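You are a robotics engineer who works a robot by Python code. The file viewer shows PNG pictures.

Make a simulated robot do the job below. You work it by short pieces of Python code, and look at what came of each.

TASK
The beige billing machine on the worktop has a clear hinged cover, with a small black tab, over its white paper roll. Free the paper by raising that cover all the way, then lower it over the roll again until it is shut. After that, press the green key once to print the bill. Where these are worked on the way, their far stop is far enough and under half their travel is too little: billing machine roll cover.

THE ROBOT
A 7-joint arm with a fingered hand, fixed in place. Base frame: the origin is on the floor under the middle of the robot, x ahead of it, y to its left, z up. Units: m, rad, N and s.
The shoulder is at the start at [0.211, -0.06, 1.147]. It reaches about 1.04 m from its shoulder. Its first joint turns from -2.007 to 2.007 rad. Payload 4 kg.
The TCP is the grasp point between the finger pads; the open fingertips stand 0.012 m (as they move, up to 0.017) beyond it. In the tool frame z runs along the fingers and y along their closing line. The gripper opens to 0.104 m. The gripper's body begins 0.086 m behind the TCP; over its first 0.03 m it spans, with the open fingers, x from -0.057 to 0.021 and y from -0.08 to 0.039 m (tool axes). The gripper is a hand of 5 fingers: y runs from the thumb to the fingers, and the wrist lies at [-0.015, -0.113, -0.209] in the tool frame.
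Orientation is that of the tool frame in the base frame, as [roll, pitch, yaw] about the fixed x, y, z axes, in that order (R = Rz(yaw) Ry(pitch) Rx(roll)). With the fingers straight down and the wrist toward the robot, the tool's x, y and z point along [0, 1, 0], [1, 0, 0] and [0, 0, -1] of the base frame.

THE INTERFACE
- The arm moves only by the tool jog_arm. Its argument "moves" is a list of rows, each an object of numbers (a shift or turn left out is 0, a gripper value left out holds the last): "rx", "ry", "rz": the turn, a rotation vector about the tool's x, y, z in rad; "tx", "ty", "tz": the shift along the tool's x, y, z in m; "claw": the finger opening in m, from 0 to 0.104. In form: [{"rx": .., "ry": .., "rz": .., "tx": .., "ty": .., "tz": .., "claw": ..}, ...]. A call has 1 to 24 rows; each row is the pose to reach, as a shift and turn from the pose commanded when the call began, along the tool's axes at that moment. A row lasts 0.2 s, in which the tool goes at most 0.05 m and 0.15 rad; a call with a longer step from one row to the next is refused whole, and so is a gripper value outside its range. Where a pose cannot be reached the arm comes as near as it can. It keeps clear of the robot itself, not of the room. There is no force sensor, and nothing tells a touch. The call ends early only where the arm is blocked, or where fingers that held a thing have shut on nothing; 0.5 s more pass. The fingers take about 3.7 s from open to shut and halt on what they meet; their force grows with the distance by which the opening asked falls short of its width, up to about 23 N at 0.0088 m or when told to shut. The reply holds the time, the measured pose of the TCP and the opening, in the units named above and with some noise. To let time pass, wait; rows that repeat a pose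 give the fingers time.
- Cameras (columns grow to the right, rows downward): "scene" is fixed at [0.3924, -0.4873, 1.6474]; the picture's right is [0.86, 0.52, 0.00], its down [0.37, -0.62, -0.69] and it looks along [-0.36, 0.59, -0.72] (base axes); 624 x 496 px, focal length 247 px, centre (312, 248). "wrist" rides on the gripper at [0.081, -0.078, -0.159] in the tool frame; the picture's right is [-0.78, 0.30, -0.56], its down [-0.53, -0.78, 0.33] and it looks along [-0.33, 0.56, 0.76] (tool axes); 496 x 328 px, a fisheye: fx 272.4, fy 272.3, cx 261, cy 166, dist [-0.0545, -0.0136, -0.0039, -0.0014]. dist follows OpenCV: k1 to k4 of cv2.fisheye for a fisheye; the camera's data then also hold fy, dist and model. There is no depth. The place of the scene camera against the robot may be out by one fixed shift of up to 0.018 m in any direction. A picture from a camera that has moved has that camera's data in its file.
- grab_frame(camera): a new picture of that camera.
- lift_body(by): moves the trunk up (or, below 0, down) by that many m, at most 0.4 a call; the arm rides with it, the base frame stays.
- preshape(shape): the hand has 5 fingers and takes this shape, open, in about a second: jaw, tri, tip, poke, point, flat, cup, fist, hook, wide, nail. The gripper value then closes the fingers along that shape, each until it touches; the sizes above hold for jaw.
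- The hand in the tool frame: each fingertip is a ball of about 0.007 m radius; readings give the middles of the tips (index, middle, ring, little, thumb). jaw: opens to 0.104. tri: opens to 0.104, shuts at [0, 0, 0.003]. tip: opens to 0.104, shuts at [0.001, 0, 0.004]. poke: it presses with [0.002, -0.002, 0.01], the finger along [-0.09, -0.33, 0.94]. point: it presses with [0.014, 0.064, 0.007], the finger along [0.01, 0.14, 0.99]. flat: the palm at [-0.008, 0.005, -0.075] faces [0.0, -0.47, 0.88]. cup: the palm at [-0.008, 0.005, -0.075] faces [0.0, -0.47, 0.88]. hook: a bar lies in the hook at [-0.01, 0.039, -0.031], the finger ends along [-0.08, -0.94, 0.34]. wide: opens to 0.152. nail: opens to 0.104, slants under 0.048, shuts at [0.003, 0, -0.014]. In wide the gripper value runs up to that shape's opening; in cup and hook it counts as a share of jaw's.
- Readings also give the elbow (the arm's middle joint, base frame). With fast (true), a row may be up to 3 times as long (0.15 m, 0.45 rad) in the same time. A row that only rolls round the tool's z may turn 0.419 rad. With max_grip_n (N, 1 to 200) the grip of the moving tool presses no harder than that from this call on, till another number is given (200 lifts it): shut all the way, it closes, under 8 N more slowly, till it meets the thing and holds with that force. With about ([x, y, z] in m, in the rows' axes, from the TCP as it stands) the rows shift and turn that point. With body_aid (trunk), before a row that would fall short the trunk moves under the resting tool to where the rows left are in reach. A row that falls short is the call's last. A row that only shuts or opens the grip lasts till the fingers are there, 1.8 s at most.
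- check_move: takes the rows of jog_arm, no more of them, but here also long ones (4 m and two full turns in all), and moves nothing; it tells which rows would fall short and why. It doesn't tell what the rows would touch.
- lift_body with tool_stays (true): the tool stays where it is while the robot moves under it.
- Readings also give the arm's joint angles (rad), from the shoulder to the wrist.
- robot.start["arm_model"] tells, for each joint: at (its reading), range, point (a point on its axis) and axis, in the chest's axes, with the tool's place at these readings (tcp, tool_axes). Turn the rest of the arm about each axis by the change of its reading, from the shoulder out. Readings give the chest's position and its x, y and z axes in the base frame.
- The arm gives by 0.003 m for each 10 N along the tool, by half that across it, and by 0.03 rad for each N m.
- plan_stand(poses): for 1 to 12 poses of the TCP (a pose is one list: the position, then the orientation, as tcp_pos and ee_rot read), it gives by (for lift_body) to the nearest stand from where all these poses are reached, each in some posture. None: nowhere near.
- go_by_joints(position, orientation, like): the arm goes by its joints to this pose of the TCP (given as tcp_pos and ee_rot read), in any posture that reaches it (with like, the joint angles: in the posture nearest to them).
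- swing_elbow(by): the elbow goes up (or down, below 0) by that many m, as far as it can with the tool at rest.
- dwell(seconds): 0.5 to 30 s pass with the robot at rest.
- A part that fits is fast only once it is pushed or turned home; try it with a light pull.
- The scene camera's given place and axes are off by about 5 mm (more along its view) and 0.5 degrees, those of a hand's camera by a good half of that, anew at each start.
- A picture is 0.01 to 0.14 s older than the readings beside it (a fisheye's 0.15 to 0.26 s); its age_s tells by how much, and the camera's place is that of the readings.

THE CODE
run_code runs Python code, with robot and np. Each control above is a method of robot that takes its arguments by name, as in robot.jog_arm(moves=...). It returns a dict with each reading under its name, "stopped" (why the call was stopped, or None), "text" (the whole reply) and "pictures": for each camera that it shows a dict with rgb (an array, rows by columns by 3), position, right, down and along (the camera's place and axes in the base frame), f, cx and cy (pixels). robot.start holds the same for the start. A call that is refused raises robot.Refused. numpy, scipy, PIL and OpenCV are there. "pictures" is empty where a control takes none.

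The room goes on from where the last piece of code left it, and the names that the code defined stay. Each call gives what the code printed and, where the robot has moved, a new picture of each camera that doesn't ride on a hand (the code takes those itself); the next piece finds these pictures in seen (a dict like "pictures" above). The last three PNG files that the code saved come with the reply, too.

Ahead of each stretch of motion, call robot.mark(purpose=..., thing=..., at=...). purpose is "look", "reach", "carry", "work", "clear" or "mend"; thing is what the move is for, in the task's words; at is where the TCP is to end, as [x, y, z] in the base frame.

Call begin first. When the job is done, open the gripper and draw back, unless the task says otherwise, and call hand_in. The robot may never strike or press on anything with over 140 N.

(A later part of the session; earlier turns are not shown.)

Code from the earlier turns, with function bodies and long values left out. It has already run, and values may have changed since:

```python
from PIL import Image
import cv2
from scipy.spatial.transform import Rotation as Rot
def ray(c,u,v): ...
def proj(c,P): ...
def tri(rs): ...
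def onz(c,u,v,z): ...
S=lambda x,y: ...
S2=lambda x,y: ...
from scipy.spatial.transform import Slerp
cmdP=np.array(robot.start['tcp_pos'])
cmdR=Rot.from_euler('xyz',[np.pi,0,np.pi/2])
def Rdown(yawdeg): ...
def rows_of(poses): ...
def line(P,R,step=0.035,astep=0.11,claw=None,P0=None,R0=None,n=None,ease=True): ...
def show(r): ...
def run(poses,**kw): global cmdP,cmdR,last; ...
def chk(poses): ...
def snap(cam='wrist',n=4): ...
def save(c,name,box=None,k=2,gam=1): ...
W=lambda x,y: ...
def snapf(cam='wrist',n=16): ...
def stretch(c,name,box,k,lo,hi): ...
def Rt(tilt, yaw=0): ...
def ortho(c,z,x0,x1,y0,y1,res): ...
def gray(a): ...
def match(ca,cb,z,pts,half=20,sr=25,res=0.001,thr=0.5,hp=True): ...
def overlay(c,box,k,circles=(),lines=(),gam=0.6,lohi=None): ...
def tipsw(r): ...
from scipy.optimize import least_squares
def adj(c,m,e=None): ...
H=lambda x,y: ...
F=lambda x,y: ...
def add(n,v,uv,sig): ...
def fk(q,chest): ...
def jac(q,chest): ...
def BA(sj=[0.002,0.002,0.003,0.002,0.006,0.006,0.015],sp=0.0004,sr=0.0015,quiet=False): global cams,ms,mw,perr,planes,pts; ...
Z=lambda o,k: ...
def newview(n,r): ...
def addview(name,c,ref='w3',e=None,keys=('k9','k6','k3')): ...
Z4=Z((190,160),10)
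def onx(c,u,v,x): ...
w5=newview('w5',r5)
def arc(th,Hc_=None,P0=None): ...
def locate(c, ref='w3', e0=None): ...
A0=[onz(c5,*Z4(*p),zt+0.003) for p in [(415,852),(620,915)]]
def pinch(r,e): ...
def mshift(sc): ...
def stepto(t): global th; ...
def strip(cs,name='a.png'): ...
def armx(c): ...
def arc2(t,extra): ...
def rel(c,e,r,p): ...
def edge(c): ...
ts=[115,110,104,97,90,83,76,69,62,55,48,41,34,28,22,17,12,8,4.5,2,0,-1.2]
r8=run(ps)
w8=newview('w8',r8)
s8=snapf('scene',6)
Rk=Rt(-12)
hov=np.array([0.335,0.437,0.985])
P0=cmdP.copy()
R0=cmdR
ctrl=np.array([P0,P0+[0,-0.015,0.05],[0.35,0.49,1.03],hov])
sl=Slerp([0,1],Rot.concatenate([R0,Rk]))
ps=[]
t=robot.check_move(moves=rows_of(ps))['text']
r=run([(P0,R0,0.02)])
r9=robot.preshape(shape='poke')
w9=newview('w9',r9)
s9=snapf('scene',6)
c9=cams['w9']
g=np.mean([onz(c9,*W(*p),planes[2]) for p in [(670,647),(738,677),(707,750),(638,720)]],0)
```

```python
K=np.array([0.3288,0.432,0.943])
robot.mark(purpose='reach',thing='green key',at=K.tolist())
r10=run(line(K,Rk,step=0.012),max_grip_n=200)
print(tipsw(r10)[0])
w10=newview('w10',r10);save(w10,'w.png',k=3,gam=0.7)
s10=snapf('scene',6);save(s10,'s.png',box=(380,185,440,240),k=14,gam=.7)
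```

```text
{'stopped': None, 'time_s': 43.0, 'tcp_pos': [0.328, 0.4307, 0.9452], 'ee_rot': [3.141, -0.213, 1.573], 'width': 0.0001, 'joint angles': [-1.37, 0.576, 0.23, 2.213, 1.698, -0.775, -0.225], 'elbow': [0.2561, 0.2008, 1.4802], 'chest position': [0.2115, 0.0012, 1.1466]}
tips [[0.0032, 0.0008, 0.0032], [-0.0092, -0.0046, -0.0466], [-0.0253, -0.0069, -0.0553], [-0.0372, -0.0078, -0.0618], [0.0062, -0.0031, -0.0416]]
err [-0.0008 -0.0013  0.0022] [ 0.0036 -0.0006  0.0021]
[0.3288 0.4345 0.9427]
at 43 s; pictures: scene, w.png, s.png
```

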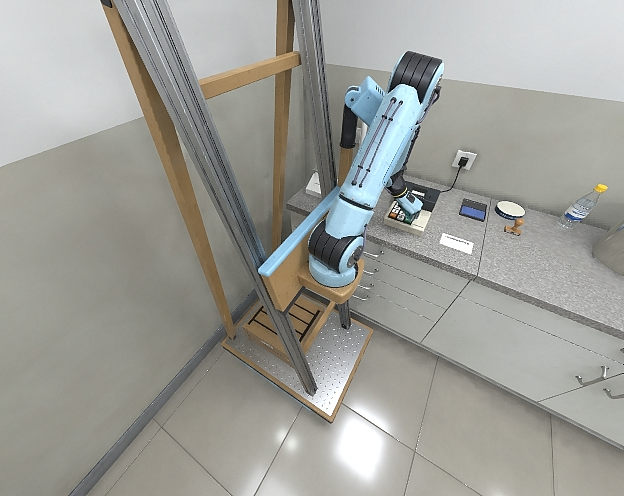

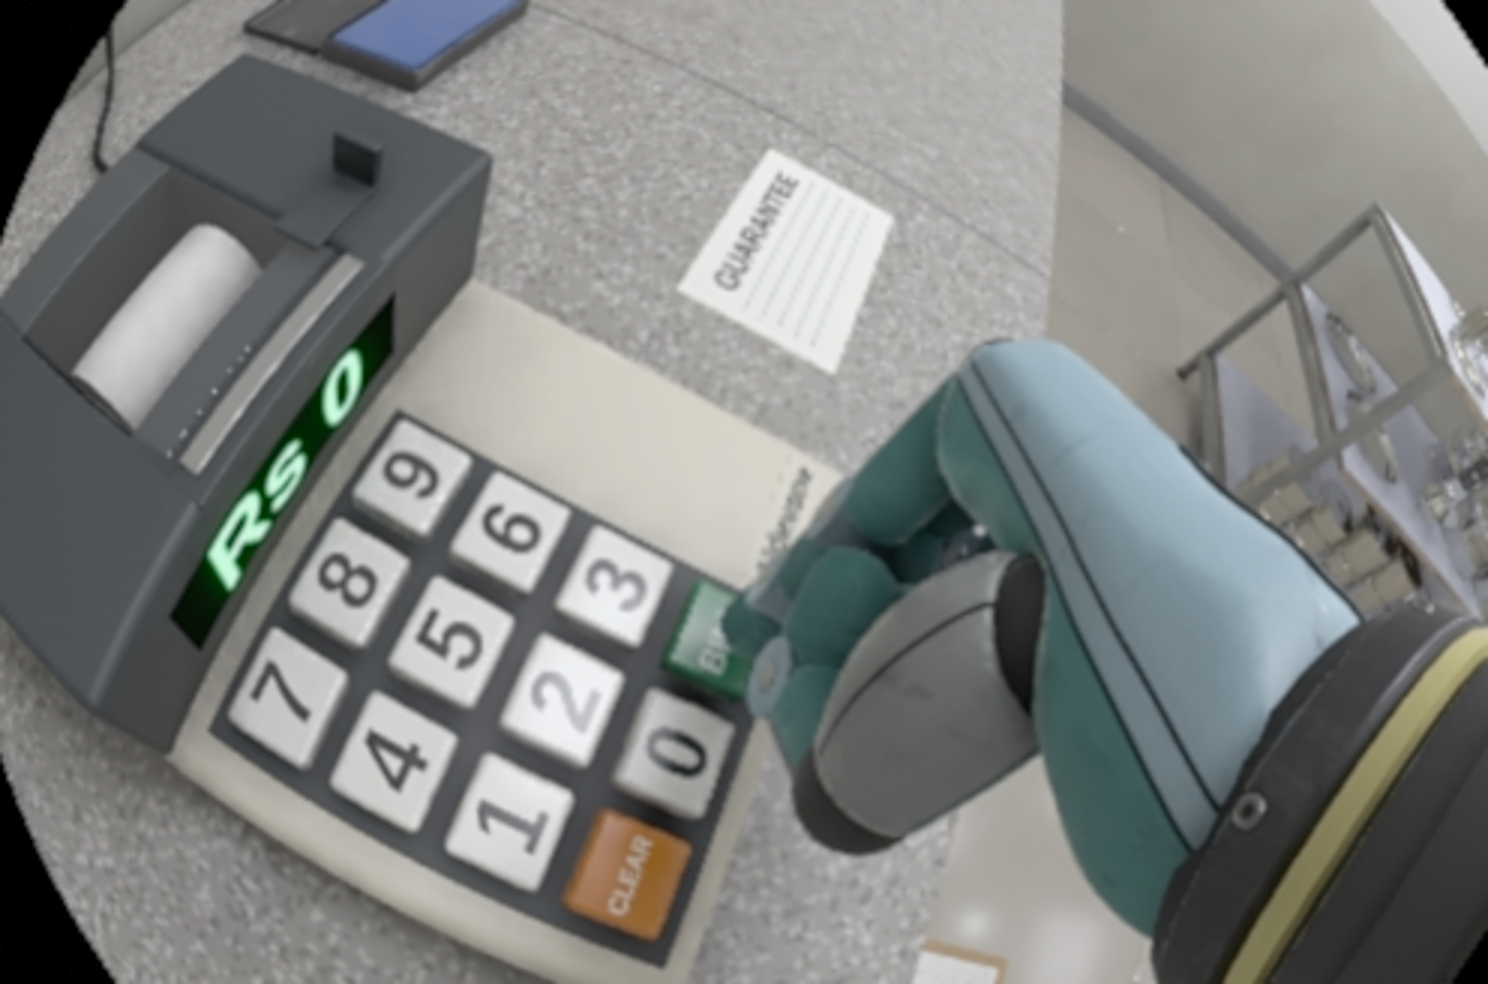

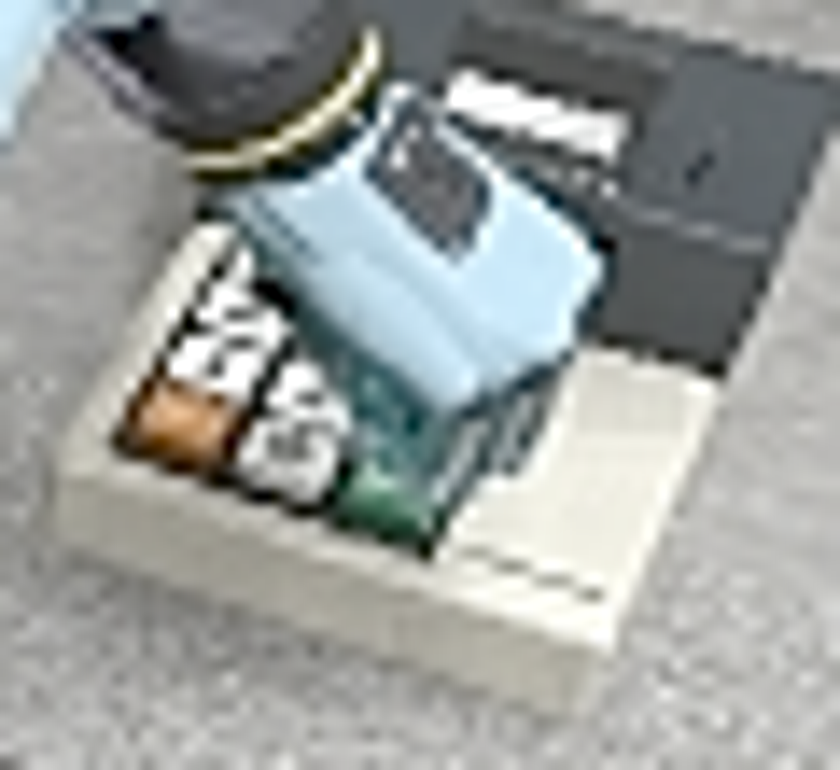

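```python
ps=[([0.3322,0.4325,0.938],Rk),([0.3342,0.4328,0.933],Rk),([0.3344,0.4328,0.929],Rk),([0.3344,0.4328,0.926],Rk),([0.3344,0.4328,0.9235],Rk)]
robot.mark(purpose='work',thing='green key',at=ps[-1][0])
r11=run(ps)
print(tipsw(r11)[0])
w11=newview('w11',r11);save(w11,'w.png',k=3,gam=0.7)
s11=snapf('scene',6);save(s11,'s.png',box=(380,175,440,240),k=12,gam=.7)
```

```text
{'stopped': None, 'time_s': 44.6, 'tcp_pos': [0.3352, 0.4322, 0.9322], 'ee_rot': [3.136, -0.214, 1.571], 'width': 0.0001, 'joint angles': [-1.295, 0.623, 0.305, 2.206, 1.628, -0.819, -0.175], 'elbow': [0.2756, 0.2127, 1.471], 'chest position': [0.2114, 0.0009, 1.147]}
tips [[0.0019, -0.0018, 0.0029], [-0.0092, -0.0046, -0.0466], [-0.0253, -0.0069, -0.0553], [-0.0372, -0.0078, -0.0618], [0.0062, -0.0031, -0.0416]]
err [ 0.0008 -0.0006  0.0087] [ 0.0046 -0.0055 -0.001 ]
[0.3334 0.4347 0.9298]
at 45 s; pictures: scene, w.png, s.png
```

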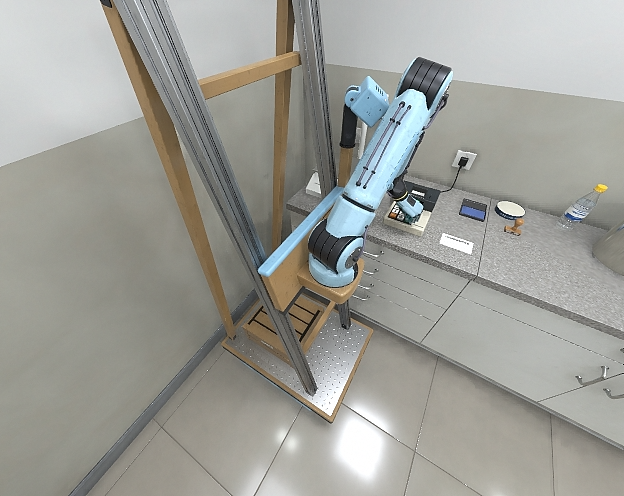

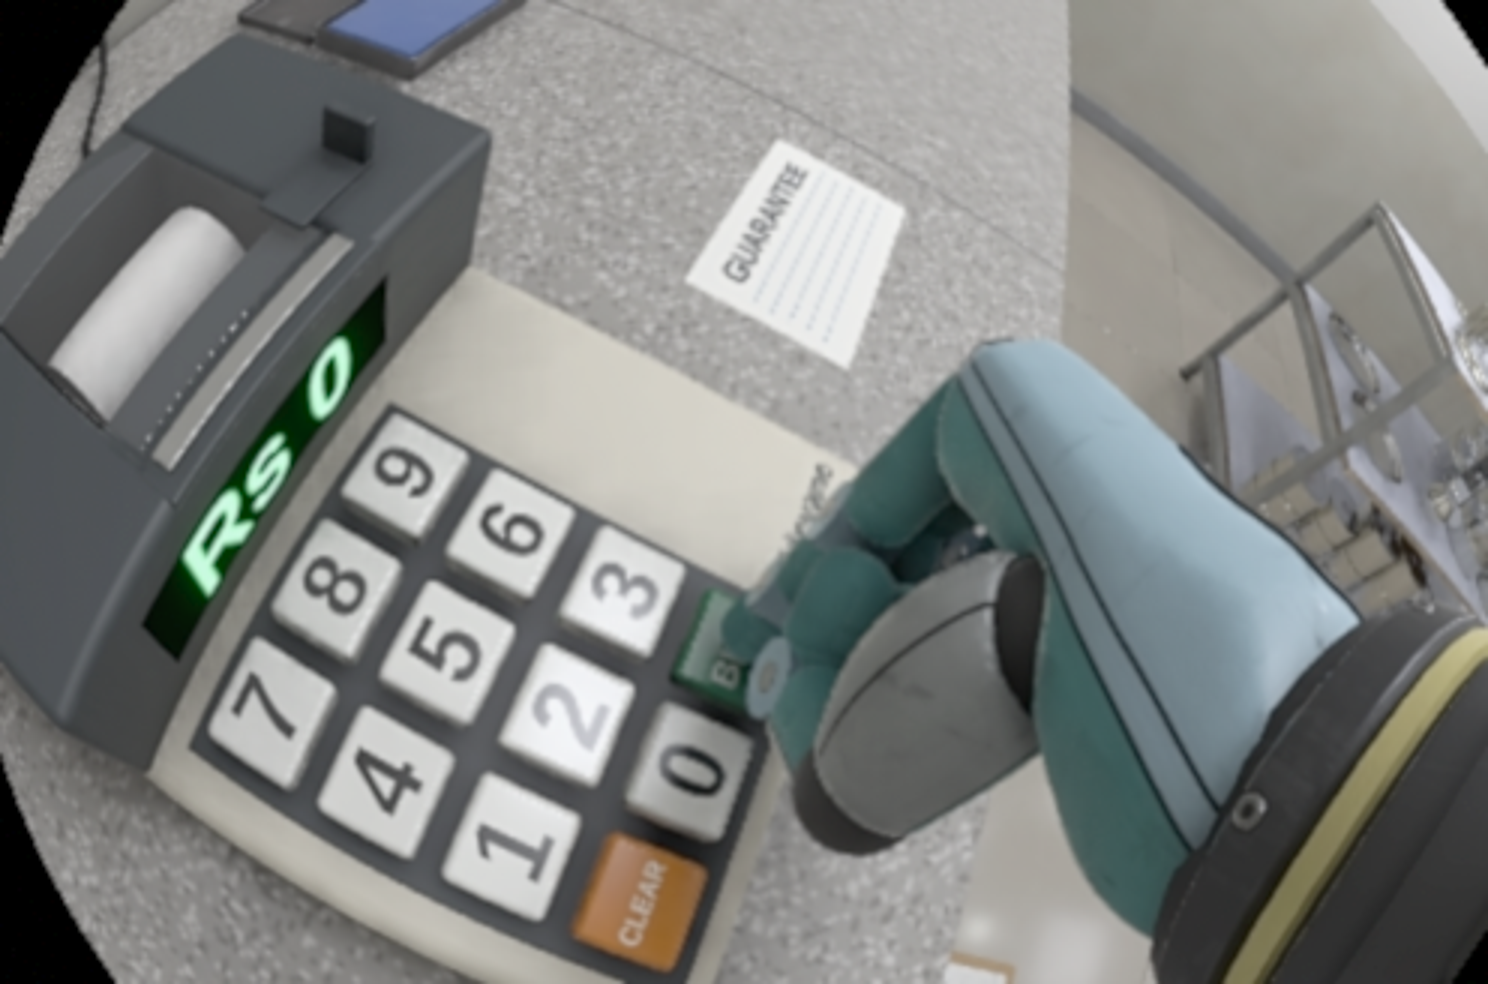

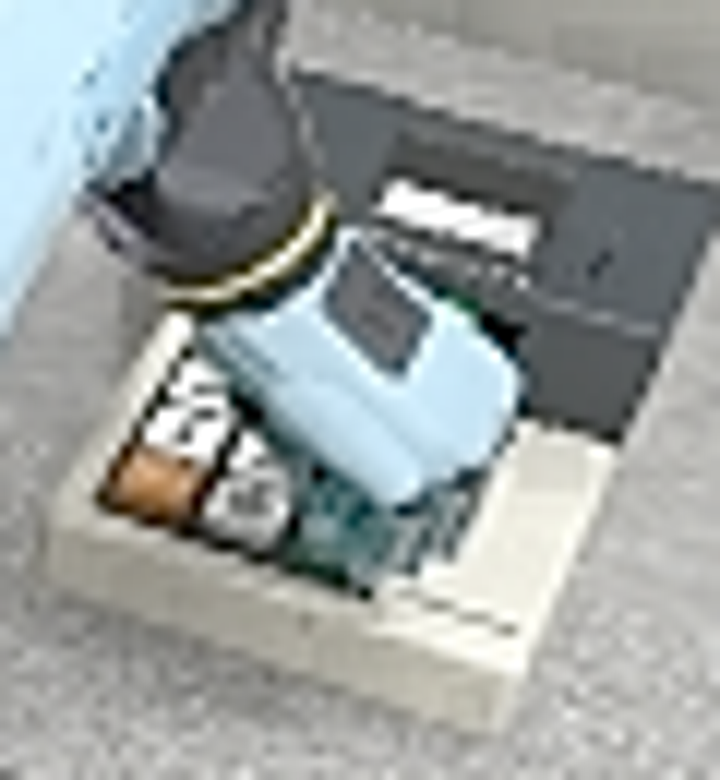

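```python
def keycam(c):
    e=perr['w9'].copy();kz=planes[2]
    kk=[(0.3328-0.0347*i,0.4369+0.0312*j) for i in range(3) for j in range(4) if (i,j)!=(0,0)]
    for it in range(2):
        m=match(cams['w9'],adj(c,mw,e),kz,kk,half=30,sr=20,res=0.0004,hp=False,thr=0.8)
        P=np.array([[a[0],a[1],kz] for a in m]);U=np.array([a[6] for a in m])
        so=least_squares(lambda e:np.r_[((proj(adj(c,mw,e),P)-U)/.2).ravel(),e/([.003]*3+[.01]*3)],e,x_scale=.001);e=so.x
    print(len(m),so.cost,e);return adj(c,mw,e)
k10=keycam(w10);k11=keycam(w11)
def keyview(cs):
    ims=[np.clip(255*(np.clip(ortho(c,planes[2],0.28,0.355,0.415,0.49,0.000125)[0],0,255)/255)**0.55,0,255).astype(np.uint8) for c in cs]
    for im in ims: im[:,::50]=(im[:,::50]*0.7+np.array([76,0,0])).astype(np.uint8);im[::50]=(im[::50]*0.7+np.array([76,0,0])).astype(np.uint8)
    Image.fromarray(np.hstack(ims)).save('a.png')
keyview([cams['w9'],k10,k11]);print(k11['position'])
```

```text
9 0.8004513404269031 [-0.001   0.0014  0.0012 -0.0004  0.0018  0.0036]
9 1.5273016670637825 [-0.0015  0.0019 -0.0015 -0.0023  0.0025  0.0042]
[0.2527 0.4778 1.1017]
at 45 s; pictures: a.png
```

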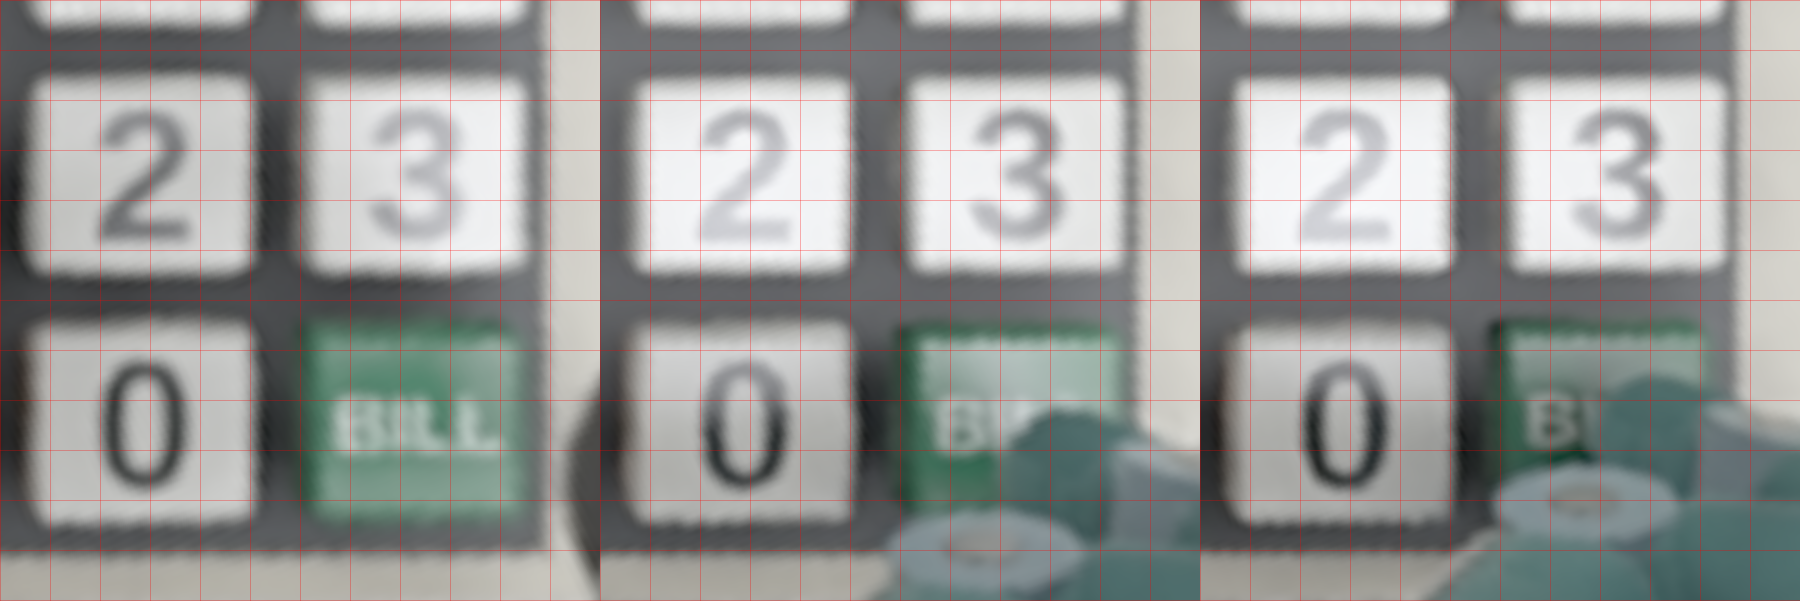

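```python
ps=[([0.3344,0.4328,0.935],Rk),([0.3344,0.4326,0.952],Rk),([0.3344,0.431,0.975],Rk),([0.336,0.425,1.0],Rk),([0.339,0.417,1.025],Rk),([0.343,0.408,1.047],Rk),([0.345,0.403,1.06],Rk)]
robot.mark(purpose='clear',thing='green key',at=ps[-1][0])
r12=run(ps)
w12=newview('w12',r12);save(w12,'w.png',k=3,gam=0.7)
s12=snapf('scene',6);save(s12,'s.png',box=(370,160,450,240),k=10,gam=.7)
```

```text
{'stopped': None, 'time_s': 46.5, 'tcp_pos': [0.3442, 0.4026, 1.0601], 'ee_rot': [-3.141, -0.21, 1.573], 'width': 0.0001, 'joint angles': [-1.169, 0.291, 0.403, 2.248, 1.948, -0.826, -0.581], 'elbow': [0.2605, 0.0872, 1.5437], 'chest position': [0.2114, 0.001, 1.1469]}
tips [[0.0019, -0.0018, 0.0029], [-0.0092, -0.0046, -0.0466], [-0.0253, -0.0069, -0.0553], [-0.0372, -0.0078, -0.0618], [0.0062, -0.0031, -0.0416]]
err [-0.0008 -0.0004  0.0001] [0.0006 0.0006 0.0023]
at 46 s; pictures: scene, w.png, s.png
```

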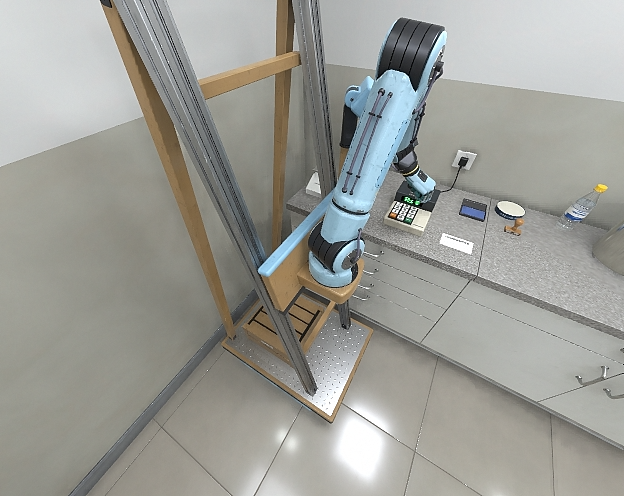

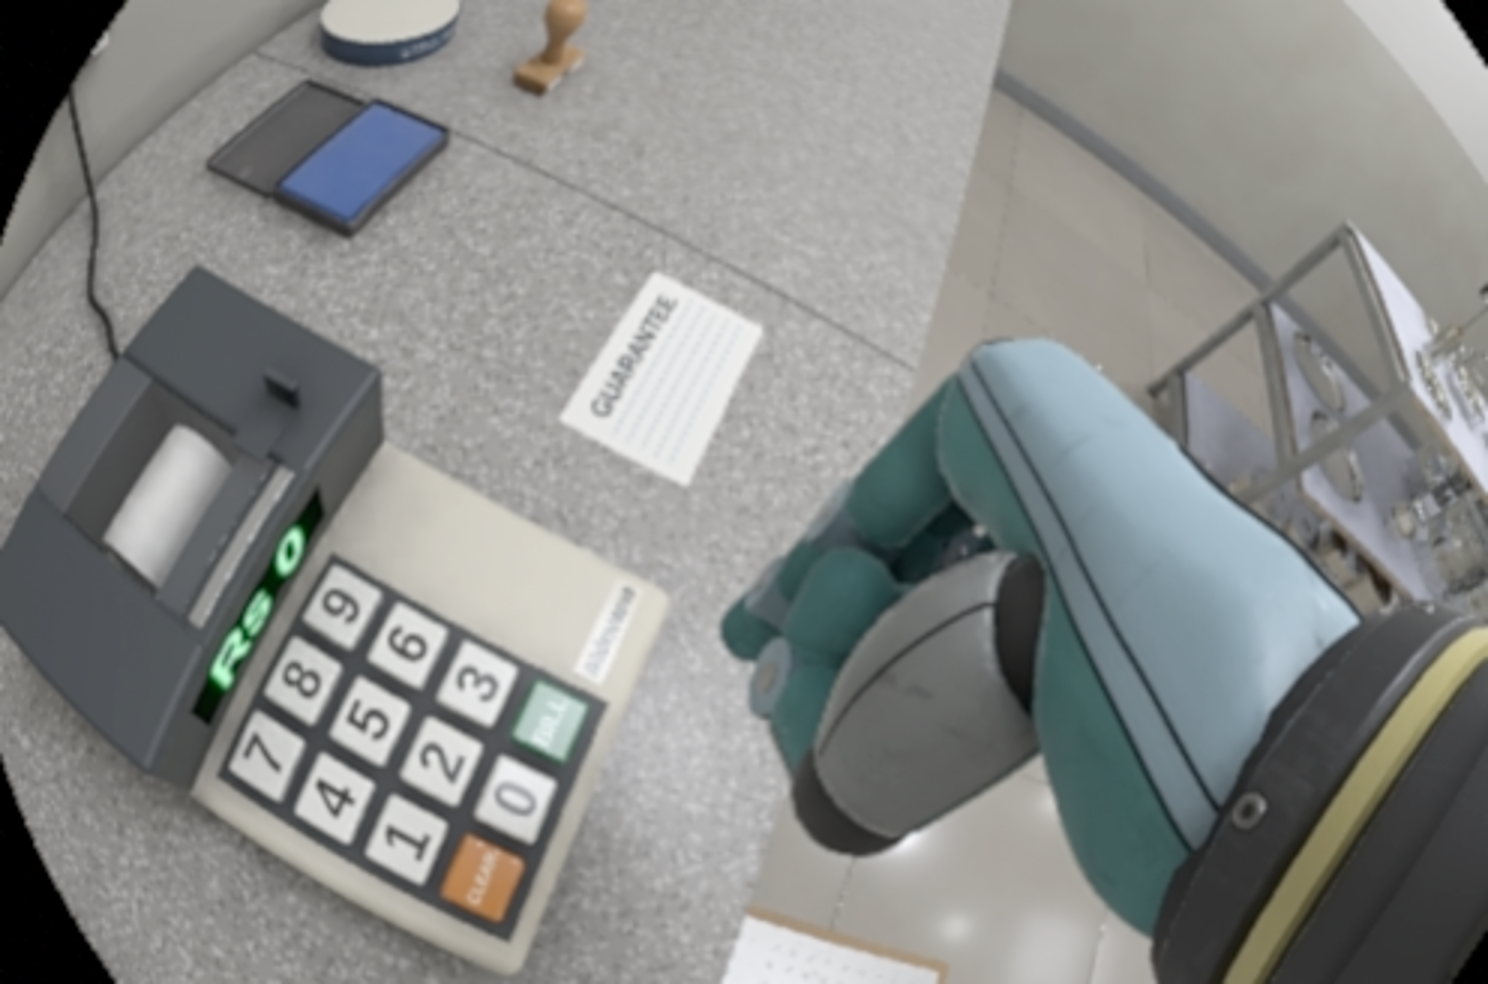

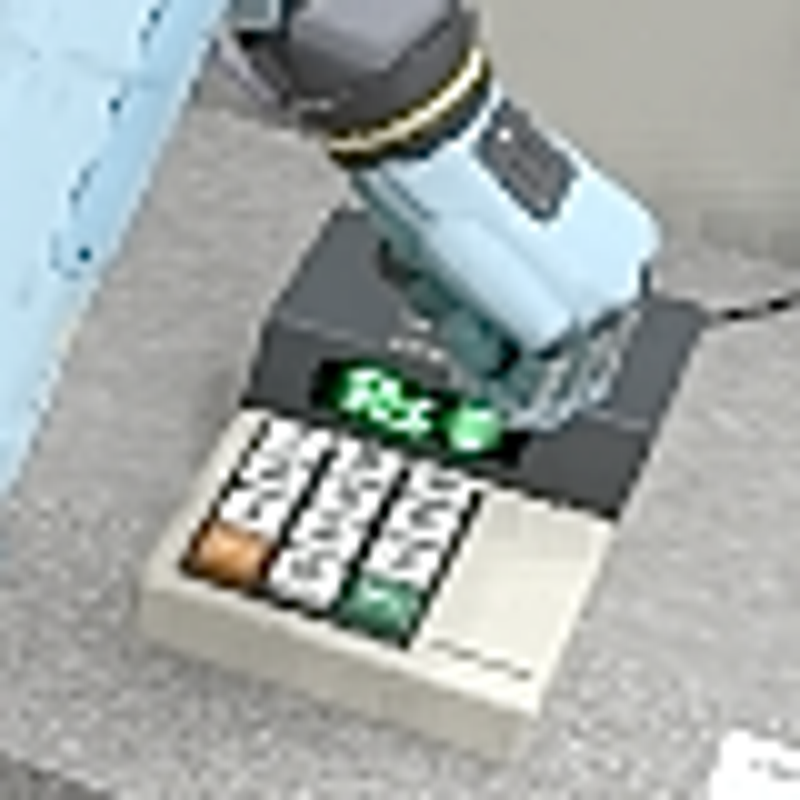

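```python
robot.mark(purpose='clear',thing='green key',at=cmdP.tolist())
r13=robot.preshape(shape='jaw');show(r13)
r13=robot.dwell(seconds=2.0);show(r13)
w13=newview('w13',r13);save(w13,'w.png',k=3,gam=0.7)
s13=snapf('scene',6);print(mshift(s13))
k13=keycam(w13)
# depth of the letter B, by matching against the unpressed view
box=(0.3205,0.3275,0.432,0.442,0.0001)
def hp(a):
    g=a.mean(2);return g-cv2.GaussianBlur(g,(0,0),20)
ref=hp(ortho(k10,planes[2],*box)[0])
for n,c in (('pressed',k11),('after',k13)):
    sc=[(np.corrcoef(ref.ravel(),hp(ortho(c,planes[2]-d,*box)[0]).ravel())[0,1],d) for d in np.arange(-0.003,0.008,0.0002)]
    print(n,max(sc))
```

```text
{'stopped': None, 'time_s': 47.4, 'tcp_pos': [0.3444, 0.4028, 1.06], 'ee_rot': [-3.141, -0.208, 1.573], 'width': 0.0959, 'joint angles': [-1.169, 0.293, 0.401, 2.248, 1.948, -0.826, -0.583], 'elbow': [0.2605, 0.0872, 1.5437], 'chest position': [0.2114, 0.001, 1.1469]}
tips [[0.0049, 0.0556, 0.004], [-0.0112, 0.0547, 0.0039], [-0.0288, 0.0507, 0.0015], [-0.0439, 0.0448, -0.0139], [0.0007, -0.0555, 0.0026]]
{'stopped': None, 'time_s': 49.5, 'tcp_pos': [0.3443, 0.4028, 1.0601], 'ee_rot': [-3.141, -0.208, 1.573], 'width': 0.098, 'joint angles': [-1.169, 0.291, 0.401, 2.246, 1.948, -0.826, -0.583], 'elbow': [0.2605, 0.0872, 1.5437], 'chest position': [0.2114, 0.001, 1.1469]}
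tips [[0.0063, 0.0571, 0.0025], [-0.0111, 0.0593, 0.004], [-0.028, 0.0591, 0.0009], [-0.043, 0.0564, -0.0186], [0.0003, -0.0597, 0.0006]]
(array([-0.026 ,  0.0344], dtype=float32), 0.961)
11 1.0358042272480745 [ 0.0002  0.0002 -0.0009 -0.0024  0.0002  0.0042]
pressed (np.float64(0.9481987744042109), np.float64(0.0030000000000000027))
after (np.float64(0.8288404806374196), np.float64(0.0010000000000000018))
at 55 s; pictures: scene, w.png
```

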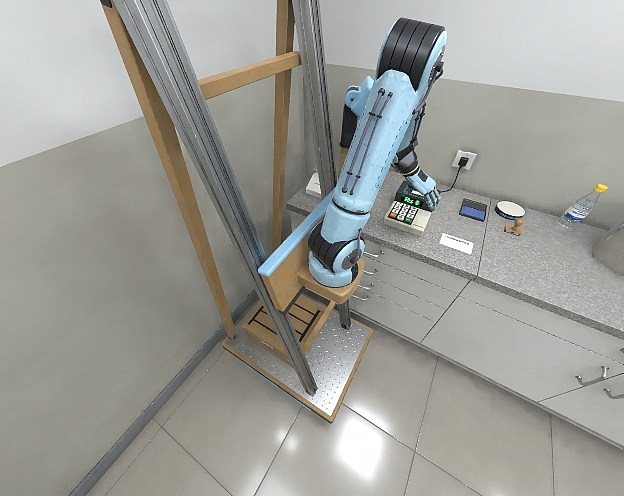

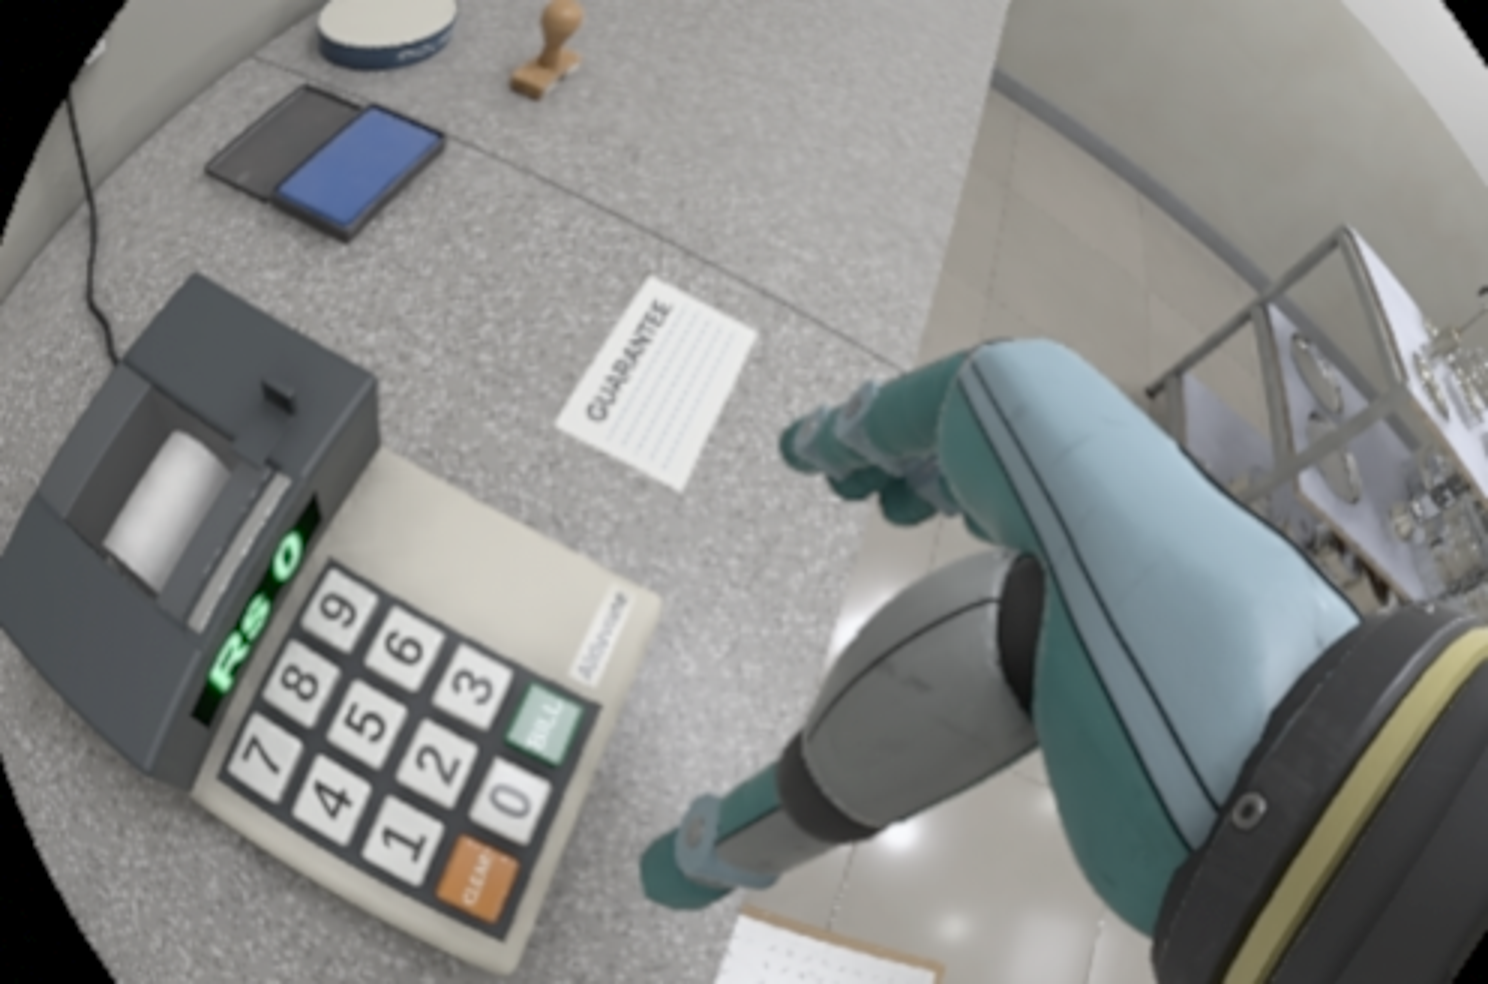

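Request:
hand_in()

```text
Handed in.
```

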